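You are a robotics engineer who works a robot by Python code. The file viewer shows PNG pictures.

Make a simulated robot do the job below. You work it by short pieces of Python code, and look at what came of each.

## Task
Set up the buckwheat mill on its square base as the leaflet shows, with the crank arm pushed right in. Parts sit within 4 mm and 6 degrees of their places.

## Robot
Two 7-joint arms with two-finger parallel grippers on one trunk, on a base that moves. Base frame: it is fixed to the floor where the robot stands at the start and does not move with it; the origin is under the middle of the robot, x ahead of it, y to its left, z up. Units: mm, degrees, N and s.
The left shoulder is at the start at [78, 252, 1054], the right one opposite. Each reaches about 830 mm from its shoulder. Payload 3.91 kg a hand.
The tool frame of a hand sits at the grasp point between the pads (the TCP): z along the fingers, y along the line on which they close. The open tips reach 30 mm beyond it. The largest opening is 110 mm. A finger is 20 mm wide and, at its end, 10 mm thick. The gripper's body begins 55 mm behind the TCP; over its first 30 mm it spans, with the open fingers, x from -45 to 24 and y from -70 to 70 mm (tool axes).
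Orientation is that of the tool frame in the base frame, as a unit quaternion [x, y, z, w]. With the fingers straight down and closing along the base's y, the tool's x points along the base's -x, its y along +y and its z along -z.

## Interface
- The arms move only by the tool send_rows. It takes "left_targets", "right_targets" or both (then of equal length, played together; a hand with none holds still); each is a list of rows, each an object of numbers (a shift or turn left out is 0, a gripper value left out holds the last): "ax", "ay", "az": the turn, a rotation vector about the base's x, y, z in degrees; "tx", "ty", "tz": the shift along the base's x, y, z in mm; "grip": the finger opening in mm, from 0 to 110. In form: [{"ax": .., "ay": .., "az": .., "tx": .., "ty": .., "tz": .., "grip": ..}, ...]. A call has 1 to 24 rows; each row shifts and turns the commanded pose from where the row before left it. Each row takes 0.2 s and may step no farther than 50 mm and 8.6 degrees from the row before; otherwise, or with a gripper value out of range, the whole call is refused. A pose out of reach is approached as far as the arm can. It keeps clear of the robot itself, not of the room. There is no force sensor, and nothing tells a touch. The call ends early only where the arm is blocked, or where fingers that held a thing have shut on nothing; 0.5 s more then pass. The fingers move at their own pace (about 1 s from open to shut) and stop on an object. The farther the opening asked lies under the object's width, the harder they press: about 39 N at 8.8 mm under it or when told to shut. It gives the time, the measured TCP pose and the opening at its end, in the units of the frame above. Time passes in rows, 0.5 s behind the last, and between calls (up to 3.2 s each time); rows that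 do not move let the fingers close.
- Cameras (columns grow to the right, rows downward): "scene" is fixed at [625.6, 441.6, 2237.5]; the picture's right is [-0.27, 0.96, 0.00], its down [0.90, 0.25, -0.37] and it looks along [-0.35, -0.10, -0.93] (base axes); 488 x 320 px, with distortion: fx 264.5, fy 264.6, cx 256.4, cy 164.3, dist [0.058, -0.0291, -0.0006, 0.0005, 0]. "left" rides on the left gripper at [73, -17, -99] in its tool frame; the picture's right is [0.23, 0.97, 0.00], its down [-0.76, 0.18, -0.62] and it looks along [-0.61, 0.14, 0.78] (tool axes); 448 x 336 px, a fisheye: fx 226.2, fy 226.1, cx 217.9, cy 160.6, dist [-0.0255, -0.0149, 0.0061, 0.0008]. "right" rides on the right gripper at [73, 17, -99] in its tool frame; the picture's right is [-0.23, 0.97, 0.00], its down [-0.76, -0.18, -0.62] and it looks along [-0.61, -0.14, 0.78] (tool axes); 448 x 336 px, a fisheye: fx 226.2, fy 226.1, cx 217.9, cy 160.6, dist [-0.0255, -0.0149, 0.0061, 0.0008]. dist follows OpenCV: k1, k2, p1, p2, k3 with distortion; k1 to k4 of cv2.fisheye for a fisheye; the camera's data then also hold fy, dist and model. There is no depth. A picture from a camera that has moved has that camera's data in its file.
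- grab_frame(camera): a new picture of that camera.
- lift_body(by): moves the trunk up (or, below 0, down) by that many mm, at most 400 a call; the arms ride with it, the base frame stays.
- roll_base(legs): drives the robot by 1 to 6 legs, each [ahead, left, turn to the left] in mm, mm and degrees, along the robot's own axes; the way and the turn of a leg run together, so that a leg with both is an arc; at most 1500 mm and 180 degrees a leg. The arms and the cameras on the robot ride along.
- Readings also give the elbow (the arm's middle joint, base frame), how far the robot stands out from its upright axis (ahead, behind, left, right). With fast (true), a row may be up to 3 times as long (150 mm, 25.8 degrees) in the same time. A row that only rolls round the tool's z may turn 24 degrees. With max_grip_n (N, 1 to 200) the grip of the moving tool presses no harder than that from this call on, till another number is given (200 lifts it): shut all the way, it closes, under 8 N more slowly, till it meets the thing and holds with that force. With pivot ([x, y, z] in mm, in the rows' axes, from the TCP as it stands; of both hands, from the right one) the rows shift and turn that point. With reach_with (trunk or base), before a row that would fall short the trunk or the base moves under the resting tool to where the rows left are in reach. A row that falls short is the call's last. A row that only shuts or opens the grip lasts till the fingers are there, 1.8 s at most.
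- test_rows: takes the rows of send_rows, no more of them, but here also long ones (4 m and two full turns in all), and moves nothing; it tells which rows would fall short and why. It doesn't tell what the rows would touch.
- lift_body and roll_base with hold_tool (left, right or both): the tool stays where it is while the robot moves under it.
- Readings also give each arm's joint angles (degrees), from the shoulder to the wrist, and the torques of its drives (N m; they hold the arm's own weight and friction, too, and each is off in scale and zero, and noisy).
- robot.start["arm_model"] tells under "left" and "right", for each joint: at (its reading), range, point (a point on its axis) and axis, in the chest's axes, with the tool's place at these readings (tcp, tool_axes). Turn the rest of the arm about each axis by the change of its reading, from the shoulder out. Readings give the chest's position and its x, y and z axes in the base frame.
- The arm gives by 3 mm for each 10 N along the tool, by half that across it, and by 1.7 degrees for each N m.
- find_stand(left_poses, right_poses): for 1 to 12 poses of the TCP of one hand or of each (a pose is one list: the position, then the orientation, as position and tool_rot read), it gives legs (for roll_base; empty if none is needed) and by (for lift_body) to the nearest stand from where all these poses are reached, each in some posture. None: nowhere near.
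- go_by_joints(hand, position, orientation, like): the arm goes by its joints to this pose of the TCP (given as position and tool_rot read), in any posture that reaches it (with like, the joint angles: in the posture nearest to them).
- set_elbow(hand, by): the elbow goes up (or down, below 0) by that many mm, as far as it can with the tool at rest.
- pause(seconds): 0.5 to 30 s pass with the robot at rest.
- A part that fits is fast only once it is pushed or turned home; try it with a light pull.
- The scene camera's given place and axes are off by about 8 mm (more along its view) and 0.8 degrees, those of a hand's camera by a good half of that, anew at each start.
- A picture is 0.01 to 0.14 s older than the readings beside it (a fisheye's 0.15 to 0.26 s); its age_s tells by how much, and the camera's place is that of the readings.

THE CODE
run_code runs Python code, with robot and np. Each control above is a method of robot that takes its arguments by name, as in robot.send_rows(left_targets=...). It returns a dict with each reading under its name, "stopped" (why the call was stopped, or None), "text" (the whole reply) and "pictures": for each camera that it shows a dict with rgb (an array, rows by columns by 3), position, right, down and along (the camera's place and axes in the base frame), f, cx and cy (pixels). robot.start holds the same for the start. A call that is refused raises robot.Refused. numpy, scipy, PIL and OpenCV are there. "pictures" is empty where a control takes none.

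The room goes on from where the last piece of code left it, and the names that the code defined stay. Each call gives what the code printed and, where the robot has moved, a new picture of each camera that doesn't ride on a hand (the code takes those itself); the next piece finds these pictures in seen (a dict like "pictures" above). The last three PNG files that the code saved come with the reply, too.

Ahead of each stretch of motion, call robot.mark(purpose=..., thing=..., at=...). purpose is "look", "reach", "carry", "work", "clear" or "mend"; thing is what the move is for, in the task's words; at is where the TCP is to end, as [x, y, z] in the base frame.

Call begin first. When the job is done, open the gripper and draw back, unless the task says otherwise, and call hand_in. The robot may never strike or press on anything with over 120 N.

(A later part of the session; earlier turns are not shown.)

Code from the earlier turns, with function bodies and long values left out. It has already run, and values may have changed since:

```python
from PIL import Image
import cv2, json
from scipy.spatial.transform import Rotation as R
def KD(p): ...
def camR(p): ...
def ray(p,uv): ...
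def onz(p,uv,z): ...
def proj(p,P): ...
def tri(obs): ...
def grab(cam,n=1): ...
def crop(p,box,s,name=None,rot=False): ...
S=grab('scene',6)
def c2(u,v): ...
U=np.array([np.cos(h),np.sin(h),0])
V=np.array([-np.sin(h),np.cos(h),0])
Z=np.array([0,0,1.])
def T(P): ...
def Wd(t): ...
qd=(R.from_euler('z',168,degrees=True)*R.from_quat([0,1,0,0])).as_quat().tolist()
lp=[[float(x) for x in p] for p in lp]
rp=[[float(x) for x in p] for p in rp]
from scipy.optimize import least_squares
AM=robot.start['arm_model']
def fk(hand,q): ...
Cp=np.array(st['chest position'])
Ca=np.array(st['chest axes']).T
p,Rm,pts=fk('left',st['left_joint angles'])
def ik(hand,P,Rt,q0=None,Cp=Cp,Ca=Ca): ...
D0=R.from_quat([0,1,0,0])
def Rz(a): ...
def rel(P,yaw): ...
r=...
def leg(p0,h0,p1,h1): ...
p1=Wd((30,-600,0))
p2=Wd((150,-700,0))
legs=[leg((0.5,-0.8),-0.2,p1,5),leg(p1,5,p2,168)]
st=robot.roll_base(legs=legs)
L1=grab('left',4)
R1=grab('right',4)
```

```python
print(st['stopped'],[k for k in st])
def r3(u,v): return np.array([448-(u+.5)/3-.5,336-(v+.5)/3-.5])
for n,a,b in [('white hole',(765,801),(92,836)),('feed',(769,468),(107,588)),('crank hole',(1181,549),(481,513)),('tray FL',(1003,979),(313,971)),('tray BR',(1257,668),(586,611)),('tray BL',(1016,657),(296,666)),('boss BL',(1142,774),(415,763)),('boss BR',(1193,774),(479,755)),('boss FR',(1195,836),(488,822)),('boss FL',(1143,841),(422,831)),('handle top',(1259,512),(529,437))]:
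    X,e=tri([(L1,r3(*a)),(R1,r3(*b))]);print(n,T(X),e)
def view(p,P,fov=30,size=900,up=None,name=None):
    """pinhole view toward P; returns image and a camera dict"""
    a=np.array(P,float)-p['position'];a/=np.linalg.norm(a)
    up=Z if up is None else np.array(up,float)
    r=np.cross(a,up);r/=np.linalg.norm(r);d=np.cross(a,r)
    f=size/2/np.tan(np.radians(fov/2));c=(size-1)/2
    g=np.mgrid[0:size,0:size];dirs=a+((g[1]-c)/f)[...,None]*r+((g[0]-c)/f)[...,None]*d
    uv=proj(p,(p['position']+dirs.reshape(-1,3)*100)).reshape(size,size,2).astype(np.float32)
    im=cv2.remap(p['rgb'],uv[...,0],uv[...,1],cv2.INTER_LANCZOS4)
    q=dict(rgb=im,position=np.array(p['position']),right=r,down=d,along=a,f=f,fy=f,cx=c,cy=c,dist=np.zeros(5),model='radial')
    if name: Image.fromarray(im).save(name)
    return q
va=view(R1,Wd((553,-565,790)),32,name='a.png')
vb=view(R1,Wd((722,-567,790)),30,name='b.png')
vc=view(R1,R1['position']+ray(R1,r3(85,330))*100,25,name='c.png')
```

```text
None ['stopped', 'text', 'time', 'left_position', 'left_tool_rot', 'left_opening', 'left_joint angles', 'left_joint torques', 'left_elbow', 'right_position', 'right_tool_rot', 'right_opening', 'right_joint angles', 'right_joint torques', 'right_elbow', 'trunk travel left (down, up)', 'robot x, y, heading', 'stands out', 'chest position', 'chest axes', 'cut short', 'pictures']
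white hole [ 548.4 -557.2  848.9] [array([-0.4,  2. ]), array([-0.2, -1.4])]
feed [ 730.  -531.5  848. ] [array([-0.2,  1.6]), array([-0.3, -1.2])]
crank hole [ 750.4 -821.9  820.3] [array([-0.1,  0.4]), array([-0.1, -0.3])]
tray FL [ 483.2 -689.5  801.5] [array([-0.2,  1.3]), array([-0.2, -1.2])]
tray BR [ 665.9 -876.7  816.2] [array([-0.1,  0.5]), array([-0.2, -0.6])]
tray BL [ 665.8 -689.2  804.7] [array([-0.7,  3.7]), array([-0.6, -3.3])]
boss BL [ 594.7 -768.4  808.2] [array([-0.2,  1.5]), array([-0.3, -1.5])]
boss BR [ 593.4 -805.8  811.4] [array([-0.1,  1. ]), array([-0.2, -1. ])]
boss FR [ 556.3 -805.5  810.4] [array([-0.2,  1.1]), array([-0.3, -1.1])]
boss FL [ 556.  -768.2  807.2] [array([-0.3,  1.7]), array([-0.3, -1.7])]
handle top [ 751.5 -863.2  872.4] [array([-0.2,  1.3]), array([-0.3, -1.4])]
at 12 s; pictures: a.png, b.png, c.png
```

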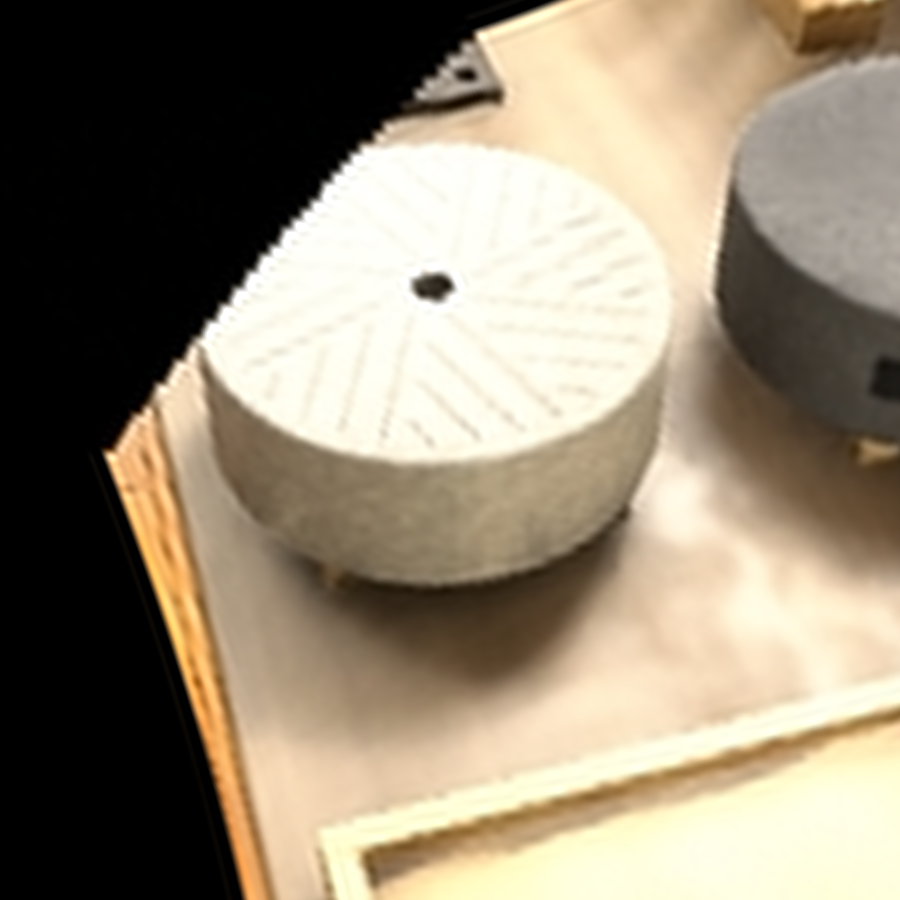

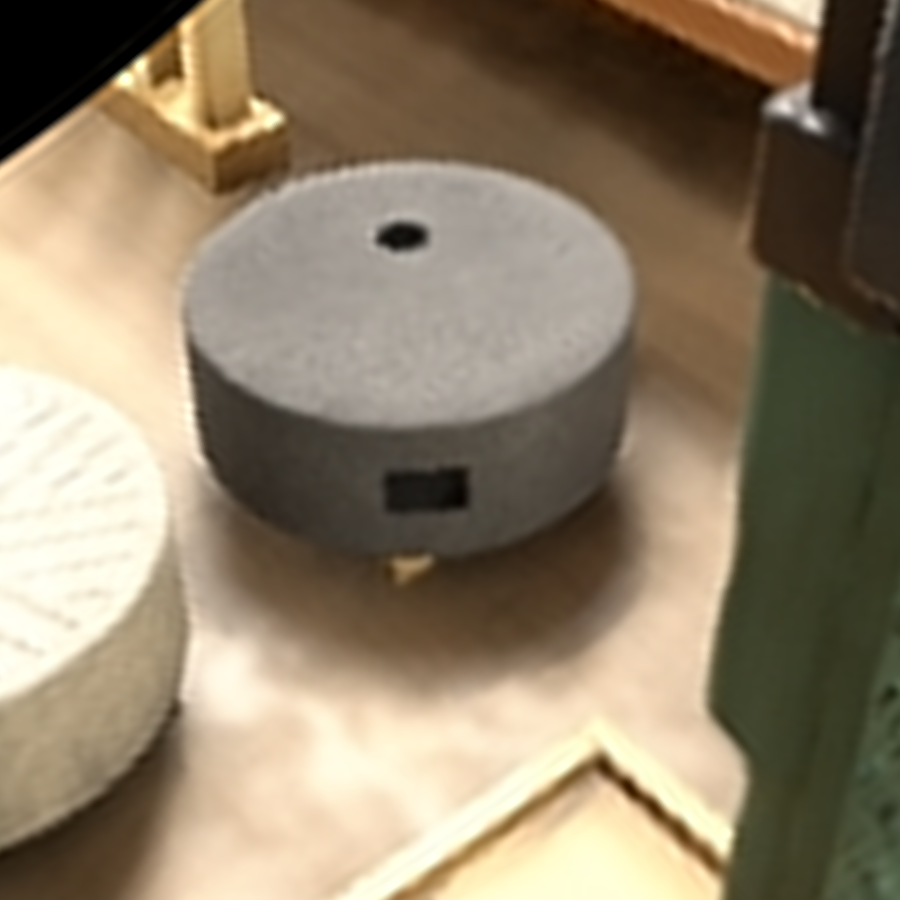

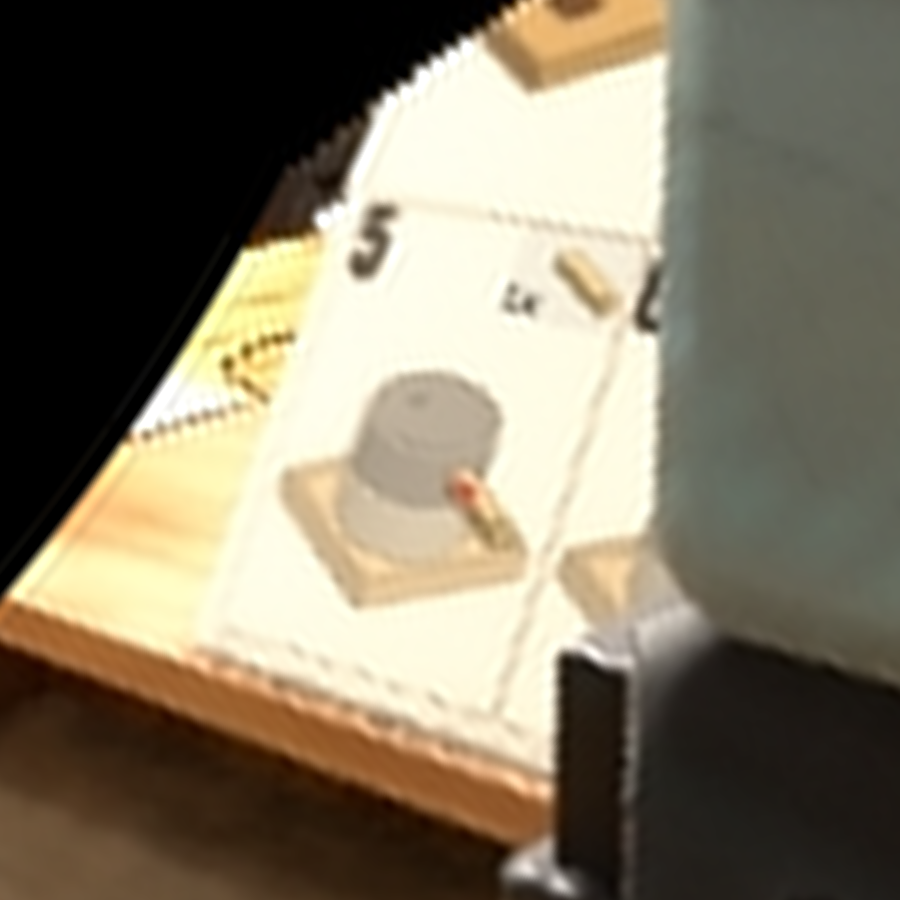

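```python
def c1(u,v): return np.array([340+u/10-.45,0+v/10-.45])
X,e=tri([(S,c1(62,640)),(R1,r3(56,447))]);print(T(X),e);BL=X
X,e=tri([(S,c1(722,878)),(L1,r3(1284,398))]);print(T(X),e);BR=X
for uu in (870,900,930,960):
    for px in (c1(305,97),c1(1072,350)):
        d=ray(S,px);t=(uu-S['position']@U)/(d@U);print(uu,T(S['position']+t*d))
X,e=tri([(S,c1(178,432)),(R1,r3(34,285))]);print('5',T(X),e)
X,e=tri([(S,c1(828,372)),(L1,r3(1204,20))]);print('4',T(X),e)
X,e=tri([(S,np.array(c2(778,808))),(R1,r3(828,914))]);print('table corner',T(X),e)
va=view(L1,Wd((548,-557,848)),34,up=U,name='a.png')
vb=view(L1,Wd((575,-787,800)),40,name='b.png')
vc=view(L1,L1['position']+ray(L1,r3(1262,300))*100,22,name='c.png')
```

```text
[ 799.1 -501.2  924.3] [array([ 1. , -1.2]), array([ 0.2, -4. ])]
[ 827.  -908.4  905.8] [array([ 0.3, -1.8]), array([-1. , -4.5])]
870 [ 870.  -497.1 1227.8]
870 [ 870.  -886.1 1230.4]
900 [ 900.  -495.7 1206. ]
900 [ 900.  -893.1 1208.6]
930 [ 930.  -494.3 1184.2]
930 [ 930.  -900.1 1186.9]
960 [ 960.  -492.9 1162.4]
960 [ 960.  -907.1 1165.2]
5 [ 860.4 -511.4 1031.6] [array([ 0.8, -0.7]), array([ 0.7, -2.5])]
4 [ 939.2 -798.8 1134.1] [array([-1. , -1.7]), array([-3.9, -3.5])]
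table corner [ 475.9 -978.2  732.5] [array([-1.1, -0.4]), array([-3.6,  0.8])]
at 12 s; pictures: a.png, b.png, c.png
```

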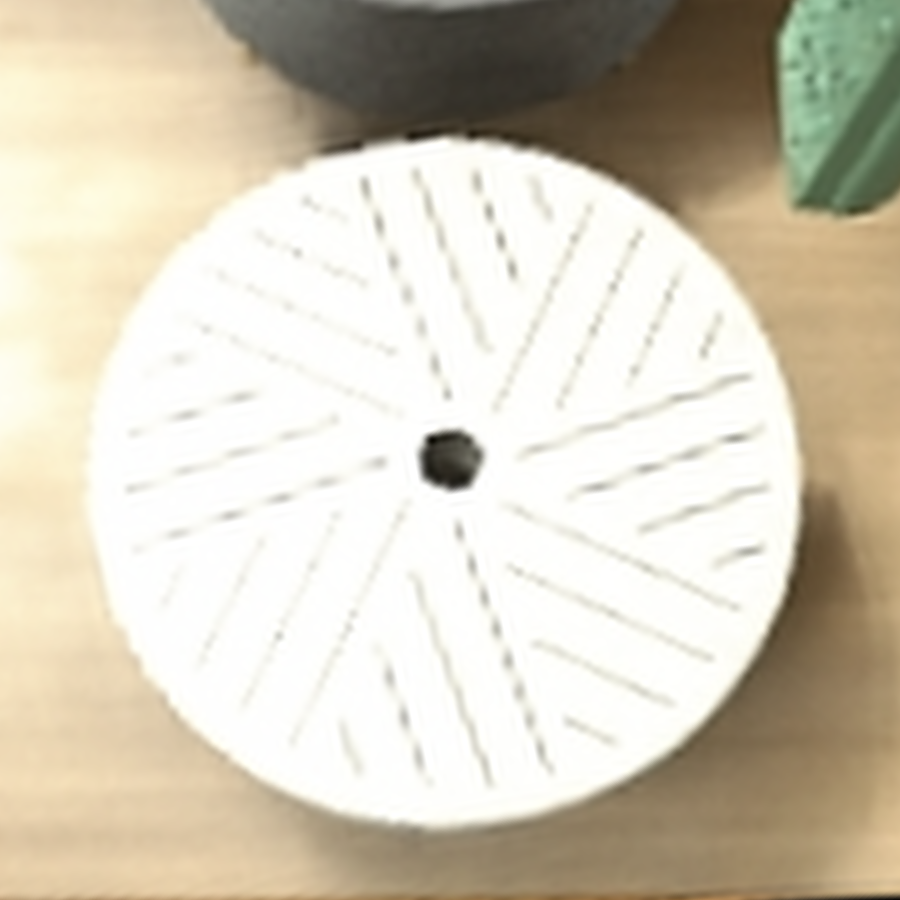

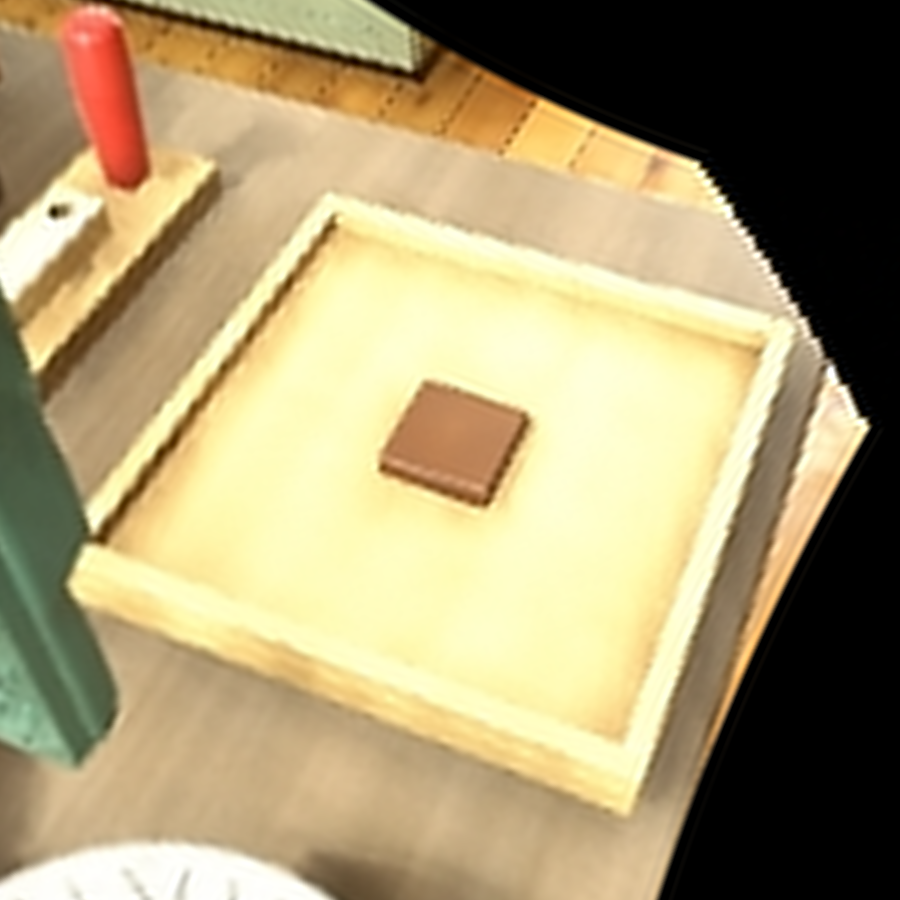

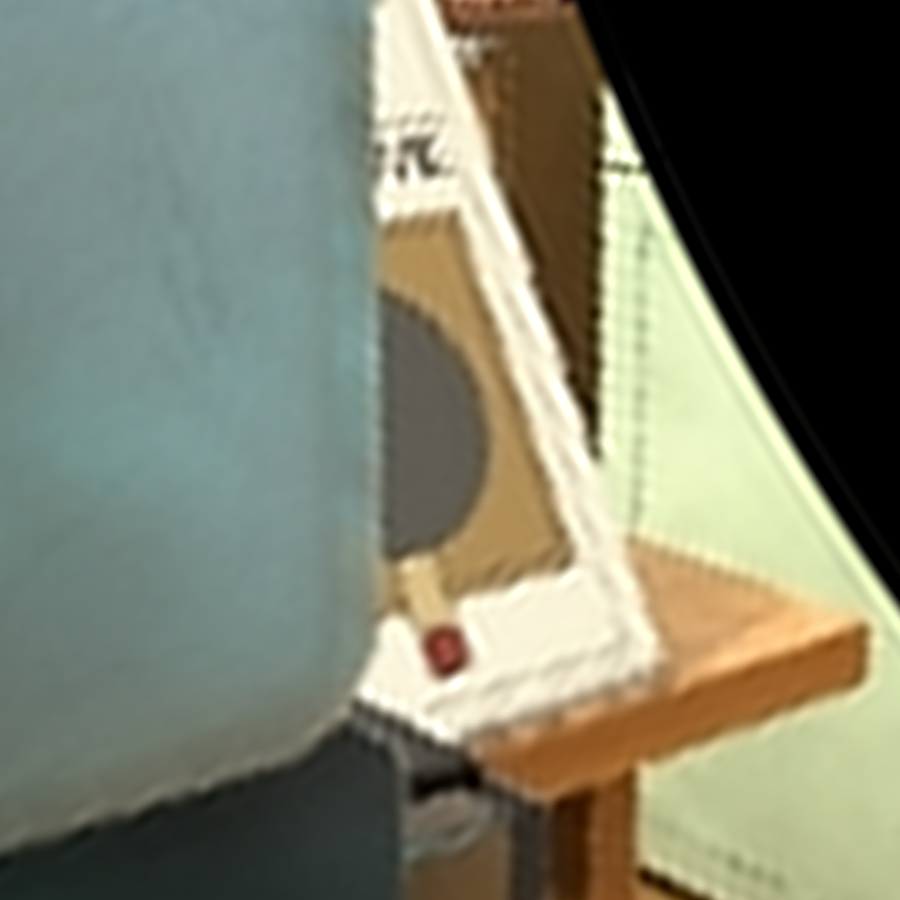

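```python
RT=Rz(168)
def pose(st,hand): return T(st[hand+'_position']),RT.inv()*R.from_quat(st[hand+'_tool_rot'])
def chest(st): return T(st['chest position']),RT.inv().as_matrix()@np.array(st['chest axes']).T
def toT(p):
    q=dict(p)
    for k in ('position','right','down','along'): q[k]=T(p[k])
    return q
MOUNT={}
for hand,p in (('left',L1),('right',R1)):
    P,Q=pose(st,hand);q=toT(p)
    MOUNT[hand]=(Q.inv().apply(q['position']-P),Q.inv()*R.from_matrix(camR(q)))
    print(hand,MOUNT[hand][0],MOUNT[hand][1].as_matrix().T.round(4).tolist())
INTR={k:L1[k] for k in ('f','fy','cx','cy','dist','model')}
def camat(hand,P,Q):
    M=(Q*MOUNT[hand][1]).as_matrix()
    return dict(INTR,position=np.array(P)+Q.apply(MOUNT[hand][0]),right=M[:,0],down=M[:,1],along=M[:,2])
def Ry(a): return R.from_euler('y',a,degrees=True)
def Rx(a): return R.from_euler('x',a,degrees=True)
def ori(bearing,dip,roll=0):
    """fingers point to bearing, dip below horizontal; roll 0: camera beneath/behind, 180: camera on top"""
    return Rz(bearing)*Ry(-(90-dip))*D0*Rz(roll)
def ikT(hand,P,Q,q0=None,s=None):
    s=s or st;c,a=chest(s)
    return ik(hand,np.array(P,float),Q.as_matrix(),s[hand+'_joint angles'] if q0 is None else q0,c,a)
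def vb(hand,C,th,dip,r,top=True):
    b=(-90 if hand=='left' else 90)+th
    d=Rz(b).apply([1,0,0]);return np.array(C,float)-r*d,ori(b,dip,180 if top else 0)
for top in (True,False):
  for dip in (30,45,60):
    print('top',top,'dip',dip)
    for C,th in (((548,-557,835),10),((575,-787,840),-10),((712,-558,835),0),((575,-787,890),-56),((575,-787,890),34)):
        o=[]
        for hand in ('left','right'):
            q,e,el=ikT(hand,*vb(hand,C,th,dip,72,top));o+=[q.round().astype(int).tolist(),round(e),el.round().astype(int).tolist()]
        print('  ',C,th,*o)
print(chest(st))
```

```text
left [ 73.5 -18.8 -99.1] [[0.2289, 0.9734, -0.0015], [-0.7607, 0.178, -0.6242], [-0.6074, 0.144, 0.7812]]
right [ 74.9  16.4 -97.4] [[-0.2256, 0.9742, -0.0014], [-0.7613, -0.1772, -0.6237], [-0.6079, -0.1396, 0.7816]]
top True dip 30
   (548, -557, 835) 10 [91, 85, -83, 129, -48, 33, -73] 0 [289, -129, 1028] [81, 22, -64, 109, -94, 55, -34] 0 [470, -1064, 853]
   (575, -787, 840) -10 [82, 35, -61, 111, -82, 55, -43] 0 [464, -291, 879] [90, 68, -76, 128, -71, 32, -46] 0 [348, -1262, 979]
   (712, -558, 835) 0 [86, 53, -57, 85, -54, 68, -75] 0 [424, -210, 937] [93, 15, -65, 80, -81, 51, -48] 0 [513, -1028, 901]
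   (575, -787, 890) -56 [102, 8, -64, 63, -58, 101, -85] 0 [549, -444, 948] [37, 2, -12, 141, -154, 88, -11] 93 [276, -968, 724]
   (575, -787, 890) 34 [58, 17, -46, 141, -153, 81, 15] 12 [391, -382, 770] [97, 43, -65, 92, -49, 86, -79] 0 [464, -1170, 953]
top True dip 45
   (548, -557, 835) 10 [94, 82, -78, 133, -75, 43, -42] 0 [305, -132, 1025] [87, 18, -66, 109, -103, 68, -23] 0 [495, -1041, 876]
   (575, -787, 840) -10 [87, 31, -62, 112, -94, 68, -30] 0 [487, -313, 893] [88, 63, -67, 130, -90, 51, -23] 0 [370, -1248, 965]
   (712, -558, 835) 0 [93, 53, -61, 89, -68, 71, -63] 0 [437, -212, 957] [99, 12, -68, 79, -92, 62, -36] 0 [530, -1010, 929]
   (575, -787, 890) -56 [106, 9, -67, 70, -67, 99, -81] 0 [555, -435, 970] [61, 17, -29, 141, -145, 110, 22] 73 [399, -1048, 783]
   (575, -787, 890) 34 [65, 10, -45, 139, -147, 103, 19] 0 [429, -422, 787] [103, 43, -67, 97, -60, 86, -72] 0 [472, -1171, 976]
top True dip 60
   (548, -557, 835) 10 [94, 76, -71, 135, -89, 61, -24] 0 [338, -143, 1011] [95, 13, -70, 107, -105, 80, -15] 0 [521, -1012, 911]
   (575, -787, 840) -10 [94, 26, -65, 112, -100, 81, -21] 0 [513, -342, 914] [91, 55, -64, 130, -98, 71, -12] 0 [407, -1223, 956]
   (712, -558, 835) 0 [98, 50, -64, 92, -82, 78, -52] 0 [455, -223, 970] [105, 7, -73, 75, -97, 73, -29] 0 [544, -981, 961]
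   (575, -787, 890) -56 [110, 10, -71, 78, -76, 97, -76] 0 [560, -434, 991] [81, 29, -46, 141, -124, 112, 46] 38 [461, -1109, 871]
   (575, -787, 890) 34 [80, 11, -52, 132, -132, 111, 31] 0 [490, -422, 845] [108, 41, -70, 103, -72, 89, -64] 0 [482, -1164, 994]
top False dip 30
   (548, -557, 835) 10 [138, 72, -144, 129, -161, -13, -141] 67 [362, -149, 1062] [138, 15, -130, 109, -143, -14, -131] 0 [544, -1029, 1120]
   (575, -787, 840) -10 [141, 27, -136, 111, -154, -22, -125] 0 [532, -332, 1132] [145, 56, -144, 128, -161, -11, -127] 13 [412, -1232, 1108]
   (712, -558, 835) 0 [137, 43, -144, 81, -161, -54, -124] 37 [488, -246, 1095] [135, 8, -134, 80, -150, -28, -114] 0 [552, -991, 1106]
   (575, -787, 890) -56 [80, -4, -25, 119, -73, 112, -169] 309 [495, -495, 852] [44, 24, -25, 141, -151, 77, -169] 93 [310, -1086, 757]
   (575, -787, 890) 34 [98, 35, -83, 141, -155, 61, -124] 12 [499, -295, 935] [76, 12, -10, 131, -68, 112, -169] 258 [468, -1028, 836]
top False dip 45
   (548, -557, 835) 10 [149, 67, -144, 141, -121, 21, -169] 71 [380, -161, 1098] [152, 2, -139, 109, -140, -14, -121] 0 [525, -958, 1199]
   (575, -787, 840) -10 [154, 15, -144, 112, -157, -18, -113] 0 [526, -391, 1200] [152, 50, -144, 134, -111, 11, -169] 31 [430, -1207, 1145]
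   (712, -558, 835) 0 [145, 48, -144, 115, -122, 1, -169] 138 [466, -227, 1121] [145, -2, -144, 79, -156, -29, -98] 0 [540, -938, 1158]
   (575, -787, 890) -56 [90, 1, -39, 124, -79, 112, -169] 307 [525, -476, 893] [66, 25, -35, 141, -140, 104, -150] 73 [413, -1088, 810]
   (575, -787, 890) 34 [105, 30, -81, 139, -135, 73, -127] 0 [524, -320, 967] [85, 18, -26, 134, -75, 112, -169] 252 [492, -1057, 879]
top False dip 60
   (548, -557, 835) 10 [155, 58, -144, 141, -110, 34, -169] 59 [412, -188, 1138] [149, 4, -128, 115, -90, 18, -169] 41 [531, -964, 1186]
   (575, -787, 840) -10 [160, 7, -144, 121, -93, 2, -169] 52 [514, -438, 1234] [158, 41, -144, 134, -100, 22, -169] 29 [450, -1168, 1188]
   (712, -558, 835) 0 [150, 42, -144, 118, -115, 19, -169] 138 [477, -252, 1152] [143, 5, -128, 97, -90, 21, -169] 86 [544, -970, 1150]
   (575, -787, 890) -56 [164, -7, -144, 92, -161, -51, -125] 95 [495, -519, 1252] [81, 29, -46, 141, -124, 112, -134] 38 [461, -1109, 871]
   (575, -787, 890) 34 [111, 24, -79, 132, -117, 83, -129] 0 [544, -352, 995] [95, 22, -43, 137, -81, 112, -169] 239 [513, -1072, 929]
(array([ 211.2, -708.8, 1065.1]), array([[ 0.8,  0. ,  0.5],
       [-0. ,  1. , -0. ],
       [-0.5,  0. ,  0.8]]))
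at 12 s; pictures: none, as the robot has not moved
```

```python
from scipy.spatial.transform import Slerp
CMD={h_:list(pose(st,h_))+[110.] for h_ in ('left','right')}
def path(hand,wps,vmax=45,wmax=8,n=None,ease=True):
    """poses along waypoints [(P,Q)], corners rounded a little by the time sampling"""
    Ps=[CMD[hand][0]]+[np.array(w[0],float) for w in wps];Qs=[CMD[hand][1]]+[w[1] for w in wps]
    d=[max(np.linalg.norm(Ps[i+1]-Ps[i])/vmax,np.degrees((Qs[i+1]*Qs[i].inv()).magnitude())/wmax,1e-6) for i in range(len(wps))]
    s=np.r_[0,np.cumsum(d)]
    need=int(np.ceil(s[-1]+(0.9 if ease and s[-1]>1.5 else 0)))
    n=n or max(need,1)
    w=np.ones(n)
    if ease and n>2: w[0]=.6;w[-1]=.5
    t=np.minimum(np.cumsum(w)/w.sum()*s[-1],s[-1])
    P=np.array([np.interp(t,s,np.array(Ps)[:,k]) for k in range(3)]).T
    Q=Slerp(s,R.concatenate(Qs))(t)
    return [(P[i],Q[i]) for i in range(n)]
def torows(hand,seq,grip=None):
    P0,Q0,g0=CMD[hand];rows=[]
    for i,(P,Q) in enumerate(seq):
        d=Wd(P-P0);a=Wd((Q*Q0.inv()).as_rotvec(degrees=True))
        r=dict(tx=float(d[0]),ty=float(d[1]),tz=float(d[2]),ax=float(a[0]),ay=float(a[1]),az=float(a[2]))
        if grip is not None:
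            g=grip[i] if np.ndim(grip) else grip
            if g is not None: r['grip']=float(g)
        rows.append(r);P0,Q0=P,Q
    return rows
def show(s=None):
    s=s or st
    print('t',s['time'],'stopped',s['stopped'],{k:s[k] for k in s if k not in robot.start})
    for hd in ('left','right'):
        P,Q=pose(s,hd)
        print(hd,'P',P,'off',P-CMD[hd][0],'rot off',(Q*CMD[hd][1].inv()).as_rotvec(degrees=True),'open',s[hd+'_opening'],'elbow',T(s[hd+'_elbow']).round())
        print('   q',s[hd+'_joint angles'],'tau',s[hd+'_joint torques'])
    print('chest',chest(s)[0])
LOG=[]
def play(seqs,grips={},test=False,**kw):
    global st
    args={hd+'_targets':torows(hd,seqs[hd],grips.get(hd)) for hd in seqs}
    if test:
        r=robot.test_rows(**args);print(r['text']);return r
    st=robot.send_rows(**args,**kw);LOG.append(st)
    for hd in seqs:
        CMD[hd][0],CMD[hd][1]=seqs[hd][-1]
        g=grips.get(hd)
        if g is not None: CMD[hd][2]=g[-1] if np.ndim(g) else g
    show();return st
def go(left=None,right=None,gl=None,gr=None,vmax=45,wmax=8,n=None,test=False,**kw):
    w={k:v for k,v in (('left',left),('right',right)) if v is not None}
    n=n or max(len(path(hd,w[hd],vmax,wmax)) for hd in w)
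    print('rows',n)
    return play({hd:path(hd,w[hd],vmax,wmax,n) for hd in w},{'left':gl,'right':gr},test,**kw)
Qpre=ori(100,40,180);Q0=CMD['right'][1]
wdir=np.array([-np.sin(np.radians(20)),-.1,np.cos(np.radians(20))]);wdir/=np.linalg.norm(wdir)
camP=np.array([500,-830,1080.]);dd=np.array([880,-700,1040])-camP;dd/=np.linalg.norm(dd)
Qa=R.align_vectors([dd,[0,0,-1]],[wdir,[1,0,0]],weights=[1e6,1])[0]
for a in range(-90,91,15):
    Q=R.from_rotvec(dd*np.radians(a))*Qa;P=camP-Q.apply(MOUNT['right'][0])
    q,e,el=ikT('right',P,Q)
    print(a,round(np.degrees((Q*Q0.inv()).magnitude())),round(np.degrees((Q*Qpre.inv()).magnitude())),P.round(),q.round(),round(e),el.round())
```

```text
-90 115 156 [ 600. -757. 1074.] [ 159.   14. -105.  138. -135.  104. -149.] 0 [  492. -1020.  1245.]
-75 104 167 [ 602. -759. 1084.] [ 155.   19.  -97.  137. -133.  103. -144.] 0 [  499. -1047.  1222.]
-60 94 178 [ 604. -764. 1092.] [ 150.   24.  -89.  137. -131.  101. -138.] 0 [  504. -1073.  1198.]
-45 85 171 [ 607. -770. 1098.] [ 144.   28.  -82.  136. -129.   98. -131.] 0 [  506. -1097.  1172.]
-30 77 161 [ 610. -778. 1103.] [ 139.   32.  -76.  137. -128.   94. -124.] 0 [  504. -1119.  1144.]
-15 71 150 [ 614. -787. 1105.] [ 133.   36.  -69.  137. -127.   90. -117.] 0 [  499. -1141.  1115.]
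0 68 139 [ 617. -796. 1105.] [ 126.   40.  -63.  138. -127.   85. -109.] 0 [  490. -1161.  1085.]
15 68 129 [ 619. -805. 1102.] [ 119.   44.  -57.  139. -128.   79. -100.] 0 [  478. -1178.  1053.]
30 71 120 [ 622. -813. 1097.] [ 110.   46.  -51.  140. -130.   73.  -92.] 0 [  464. -1190.  1018.]
45 76 111 [ 623. -820. 1090.] [  97.   45.  -40.  141. -133.   70.  -85.] 2 [  454. -1186.   964.]
60 83 103 [ 624. -825. 1081.] [  79.   33.  -24.  141. -135.   73.  -87.] 8 [  447. -1137.   879.]
75 92 97 [ 624. -827. 1072.] [  68.   22.  -15.  141. -138.   73.  -87.] 14 [  427. -1081.   818.]
90 102 91 [ 623. -827. 1062.] [  60.   10.   -9.  141. -141.   71.  -86.] 19 [  399. -1017.   775.]
at 12 s; pictures: none, as the robot has not moved
```

```python
VIEWS={}
def snap(hand,name,n=4):
    p=toT(grab(hand,n));p['hand']=hand;p['tcp']=pose(st,hand);p['open']=st[hand+'_opening'];VIEWS[name]=p;return p
for nm,hd,p in (('L1','left',L1),('R1','right',R1)):
    q=toT(p);q['hand']=hd;q['tcp']=pose(st,hd);q['open']=110;VIEWS[nm]=q
camP=np.array([495,-830,1060.]);dd=np.array([880,-700,1010])-camP;dd/=np.linalg.norm(dd)
Qa=R.align_vectors([dd,[0,0,-1]],[wdir,[1,0,0]],weights=[1e6,1])[0]
Q=R.from_rotvec(dd*np.radians(15))*Qa;P=camP-Q.apply(MOUNT['right'][0])
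print(P,ikT('right',P,Q))
r=go(right=[(P,Q)],test=True)
```

```text
[ 615.  -805.7 1079.3] (array([ 116.4,   44.4,  -58.4,  140.9, -129.9,   79. ,  -99.1]), np.float64(0.002719699456855645), array([  475.9, -1179.9,  1041.4]))
rows 10
every row is in reach
at 12 s; pictures: scene
```

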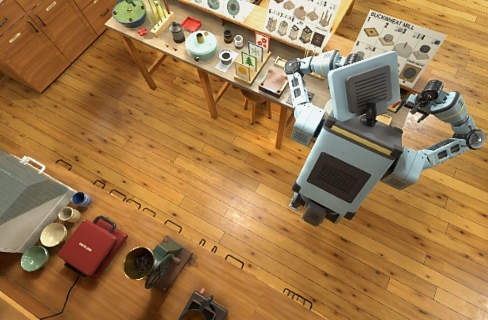

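```python
robot.mark(purpose='look',thing='leaflet',at=Wd(P).tolist())
go(right=[(P,Q)])
R2=snap('right','R2',6)
crop(R2,(0,0,448,336),3,'r.png',True)
va=view(R2,(870,-715,1030),66,1400,name='a.png')
```

```text
rows 10
t 14.9 stopped None {"right joints allow a turn about the tool's z of": [310.0, -100.0]}
left P [ 543.3 -525.  1016.7] off [ 0.2  0.2 -0.1] rot off [0. 0. 0.] open 109.9 elbow [ 501. -253. 1069.]
   q [122.6, 42.8, -58.8, 124.3, -71.4, 115.3, -94.2] tau [13.49, 1.36, 6.15, -1.09, -0.06, -0.12, -0.1]
right P [ 614.2 -805.8 1078.7] off [-0.8 -0.2 -0.6] rot off [0.  0.1 0. ] open 109.9 elbow [  474. -1187.  1060.]
   q [121.3, 46.1, -63.2, 141.1, -129.1, 76.2, -96.4] tau [11.59, 1.17, 6.23, -0.29, -1.06, -0.26, 0.23]
chest [ 213.1 -708.3 1063.7]
at 15 s; pictures: scene, r.png, a.png
```

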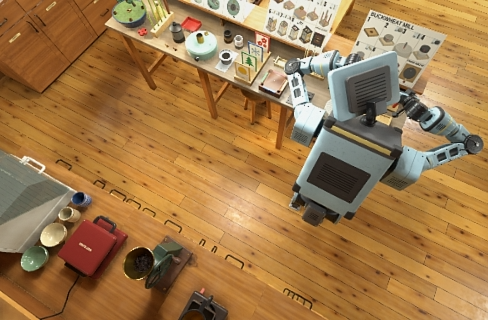

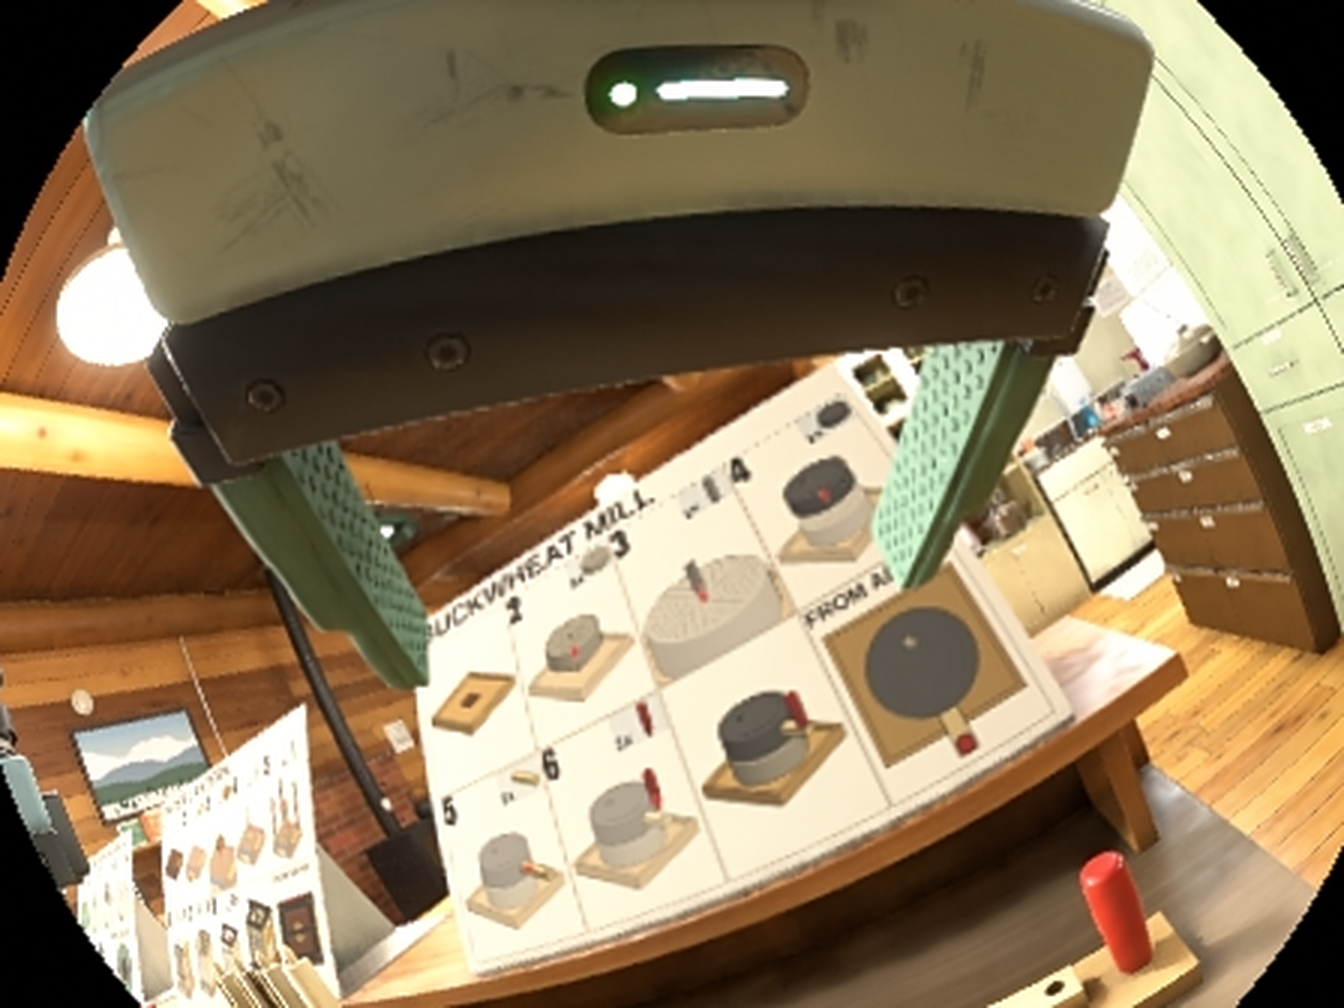

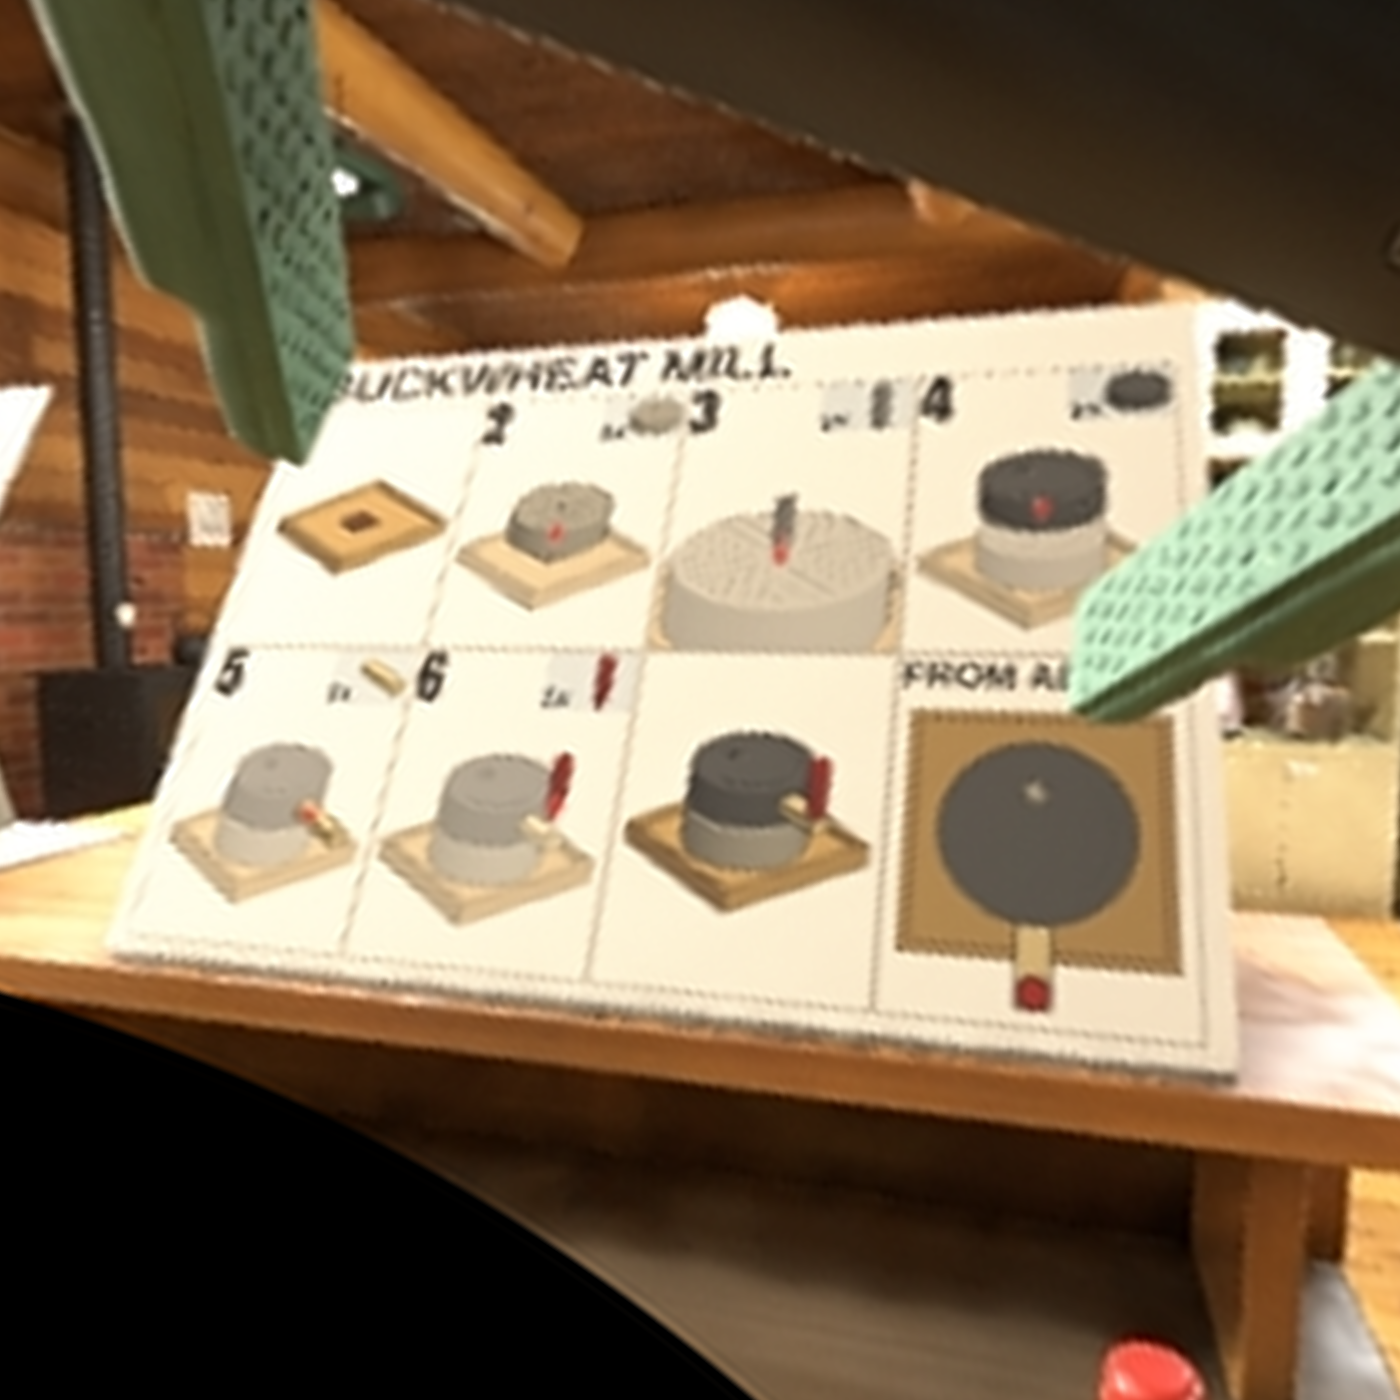

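```python
ST=toT(S)
for n,o in [('BL',[(R2,r3(472,972)),(VIEWS['R1'],r3(56,447)),(ST,c1(62,640))]),('BR',[(R2,r3(1073,716)),(VIEWS['L1'],r3(1284,396))]),('4',[(R2,r3(740,470)),(VIEWS['L1'],r3(1204,20))]),('shelf corner top',[(R2,r3(1180,652)),(VIEWS['L1'],r3(1334,421))]),('shelf corner bot',[(R2,r3(1187,676)),(VIEWS['L1'],r3(1328,438))]),('red dot',[(R2,r3(966,743)),(VIEWS['L1'],r3(1237,352))]),('hole',[(R2,r3(1056,989)),(VIEWS['L1'],r3(1181,549)),(VIEWS['R1'],r3(481,513))])]:
    print(n,*tri(o))
src=np.float32([[108,955],[1240,1072],[1193,305],[322,362]])
H=cv2.getPerspectiveTransform(src,np.float32([[0,1131],[1600,1131],[1600,0],[0,0]]))
lf=cv2.warpPerspective(va['rgb'],H,(1600,1131),flags=cv2.INTER_CUBIC)
Image.fromarray(lf).save('a.png')
Image.fromarray(lf).crop((780,100,1220,620)).resize((880,1040),Image.LANCZOS).save('b.png')
Image.fromarray(lf).crop((800,600,1600,1131)).resize((1600,1062),Image.LANCZOS).save('c.png')
```

```text
BL [ 798.1 -504.   930.8] [array([-0.2, -4.2]), array([ 1.1, -2. ]), array([ 1.7, -1.7])]
BR [ 818.9 -887.8  926.6] [array([-0.8, -2.5]), array([-0.8,  1.7])]
4 [ 945.1 -792.5 1142.6] [array([-0.7, -2.2]), array([-1. ,  1.5])]
shelf corner top [ 823.1 -958.2  919.9] [array([-0.6, -1.6]), array([-0.5,  1.1])]
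shelf corner bot [ 814.5 -953.6  908.9] [array([-0.7, -1.8]), array([-0.6,  1.2])]
red dot [ 826.8 -833.1  941.9] [array([-0.9, -2.9]), array([-0.9,  2. ])]
hole [ 751.2 -821.7  823.4] [array([-1.1, -3.1]), array([-0.6,  1.6]), array([0.4, 1. ])]
at 15 s; pictures: a.png, b.png, c.png
```

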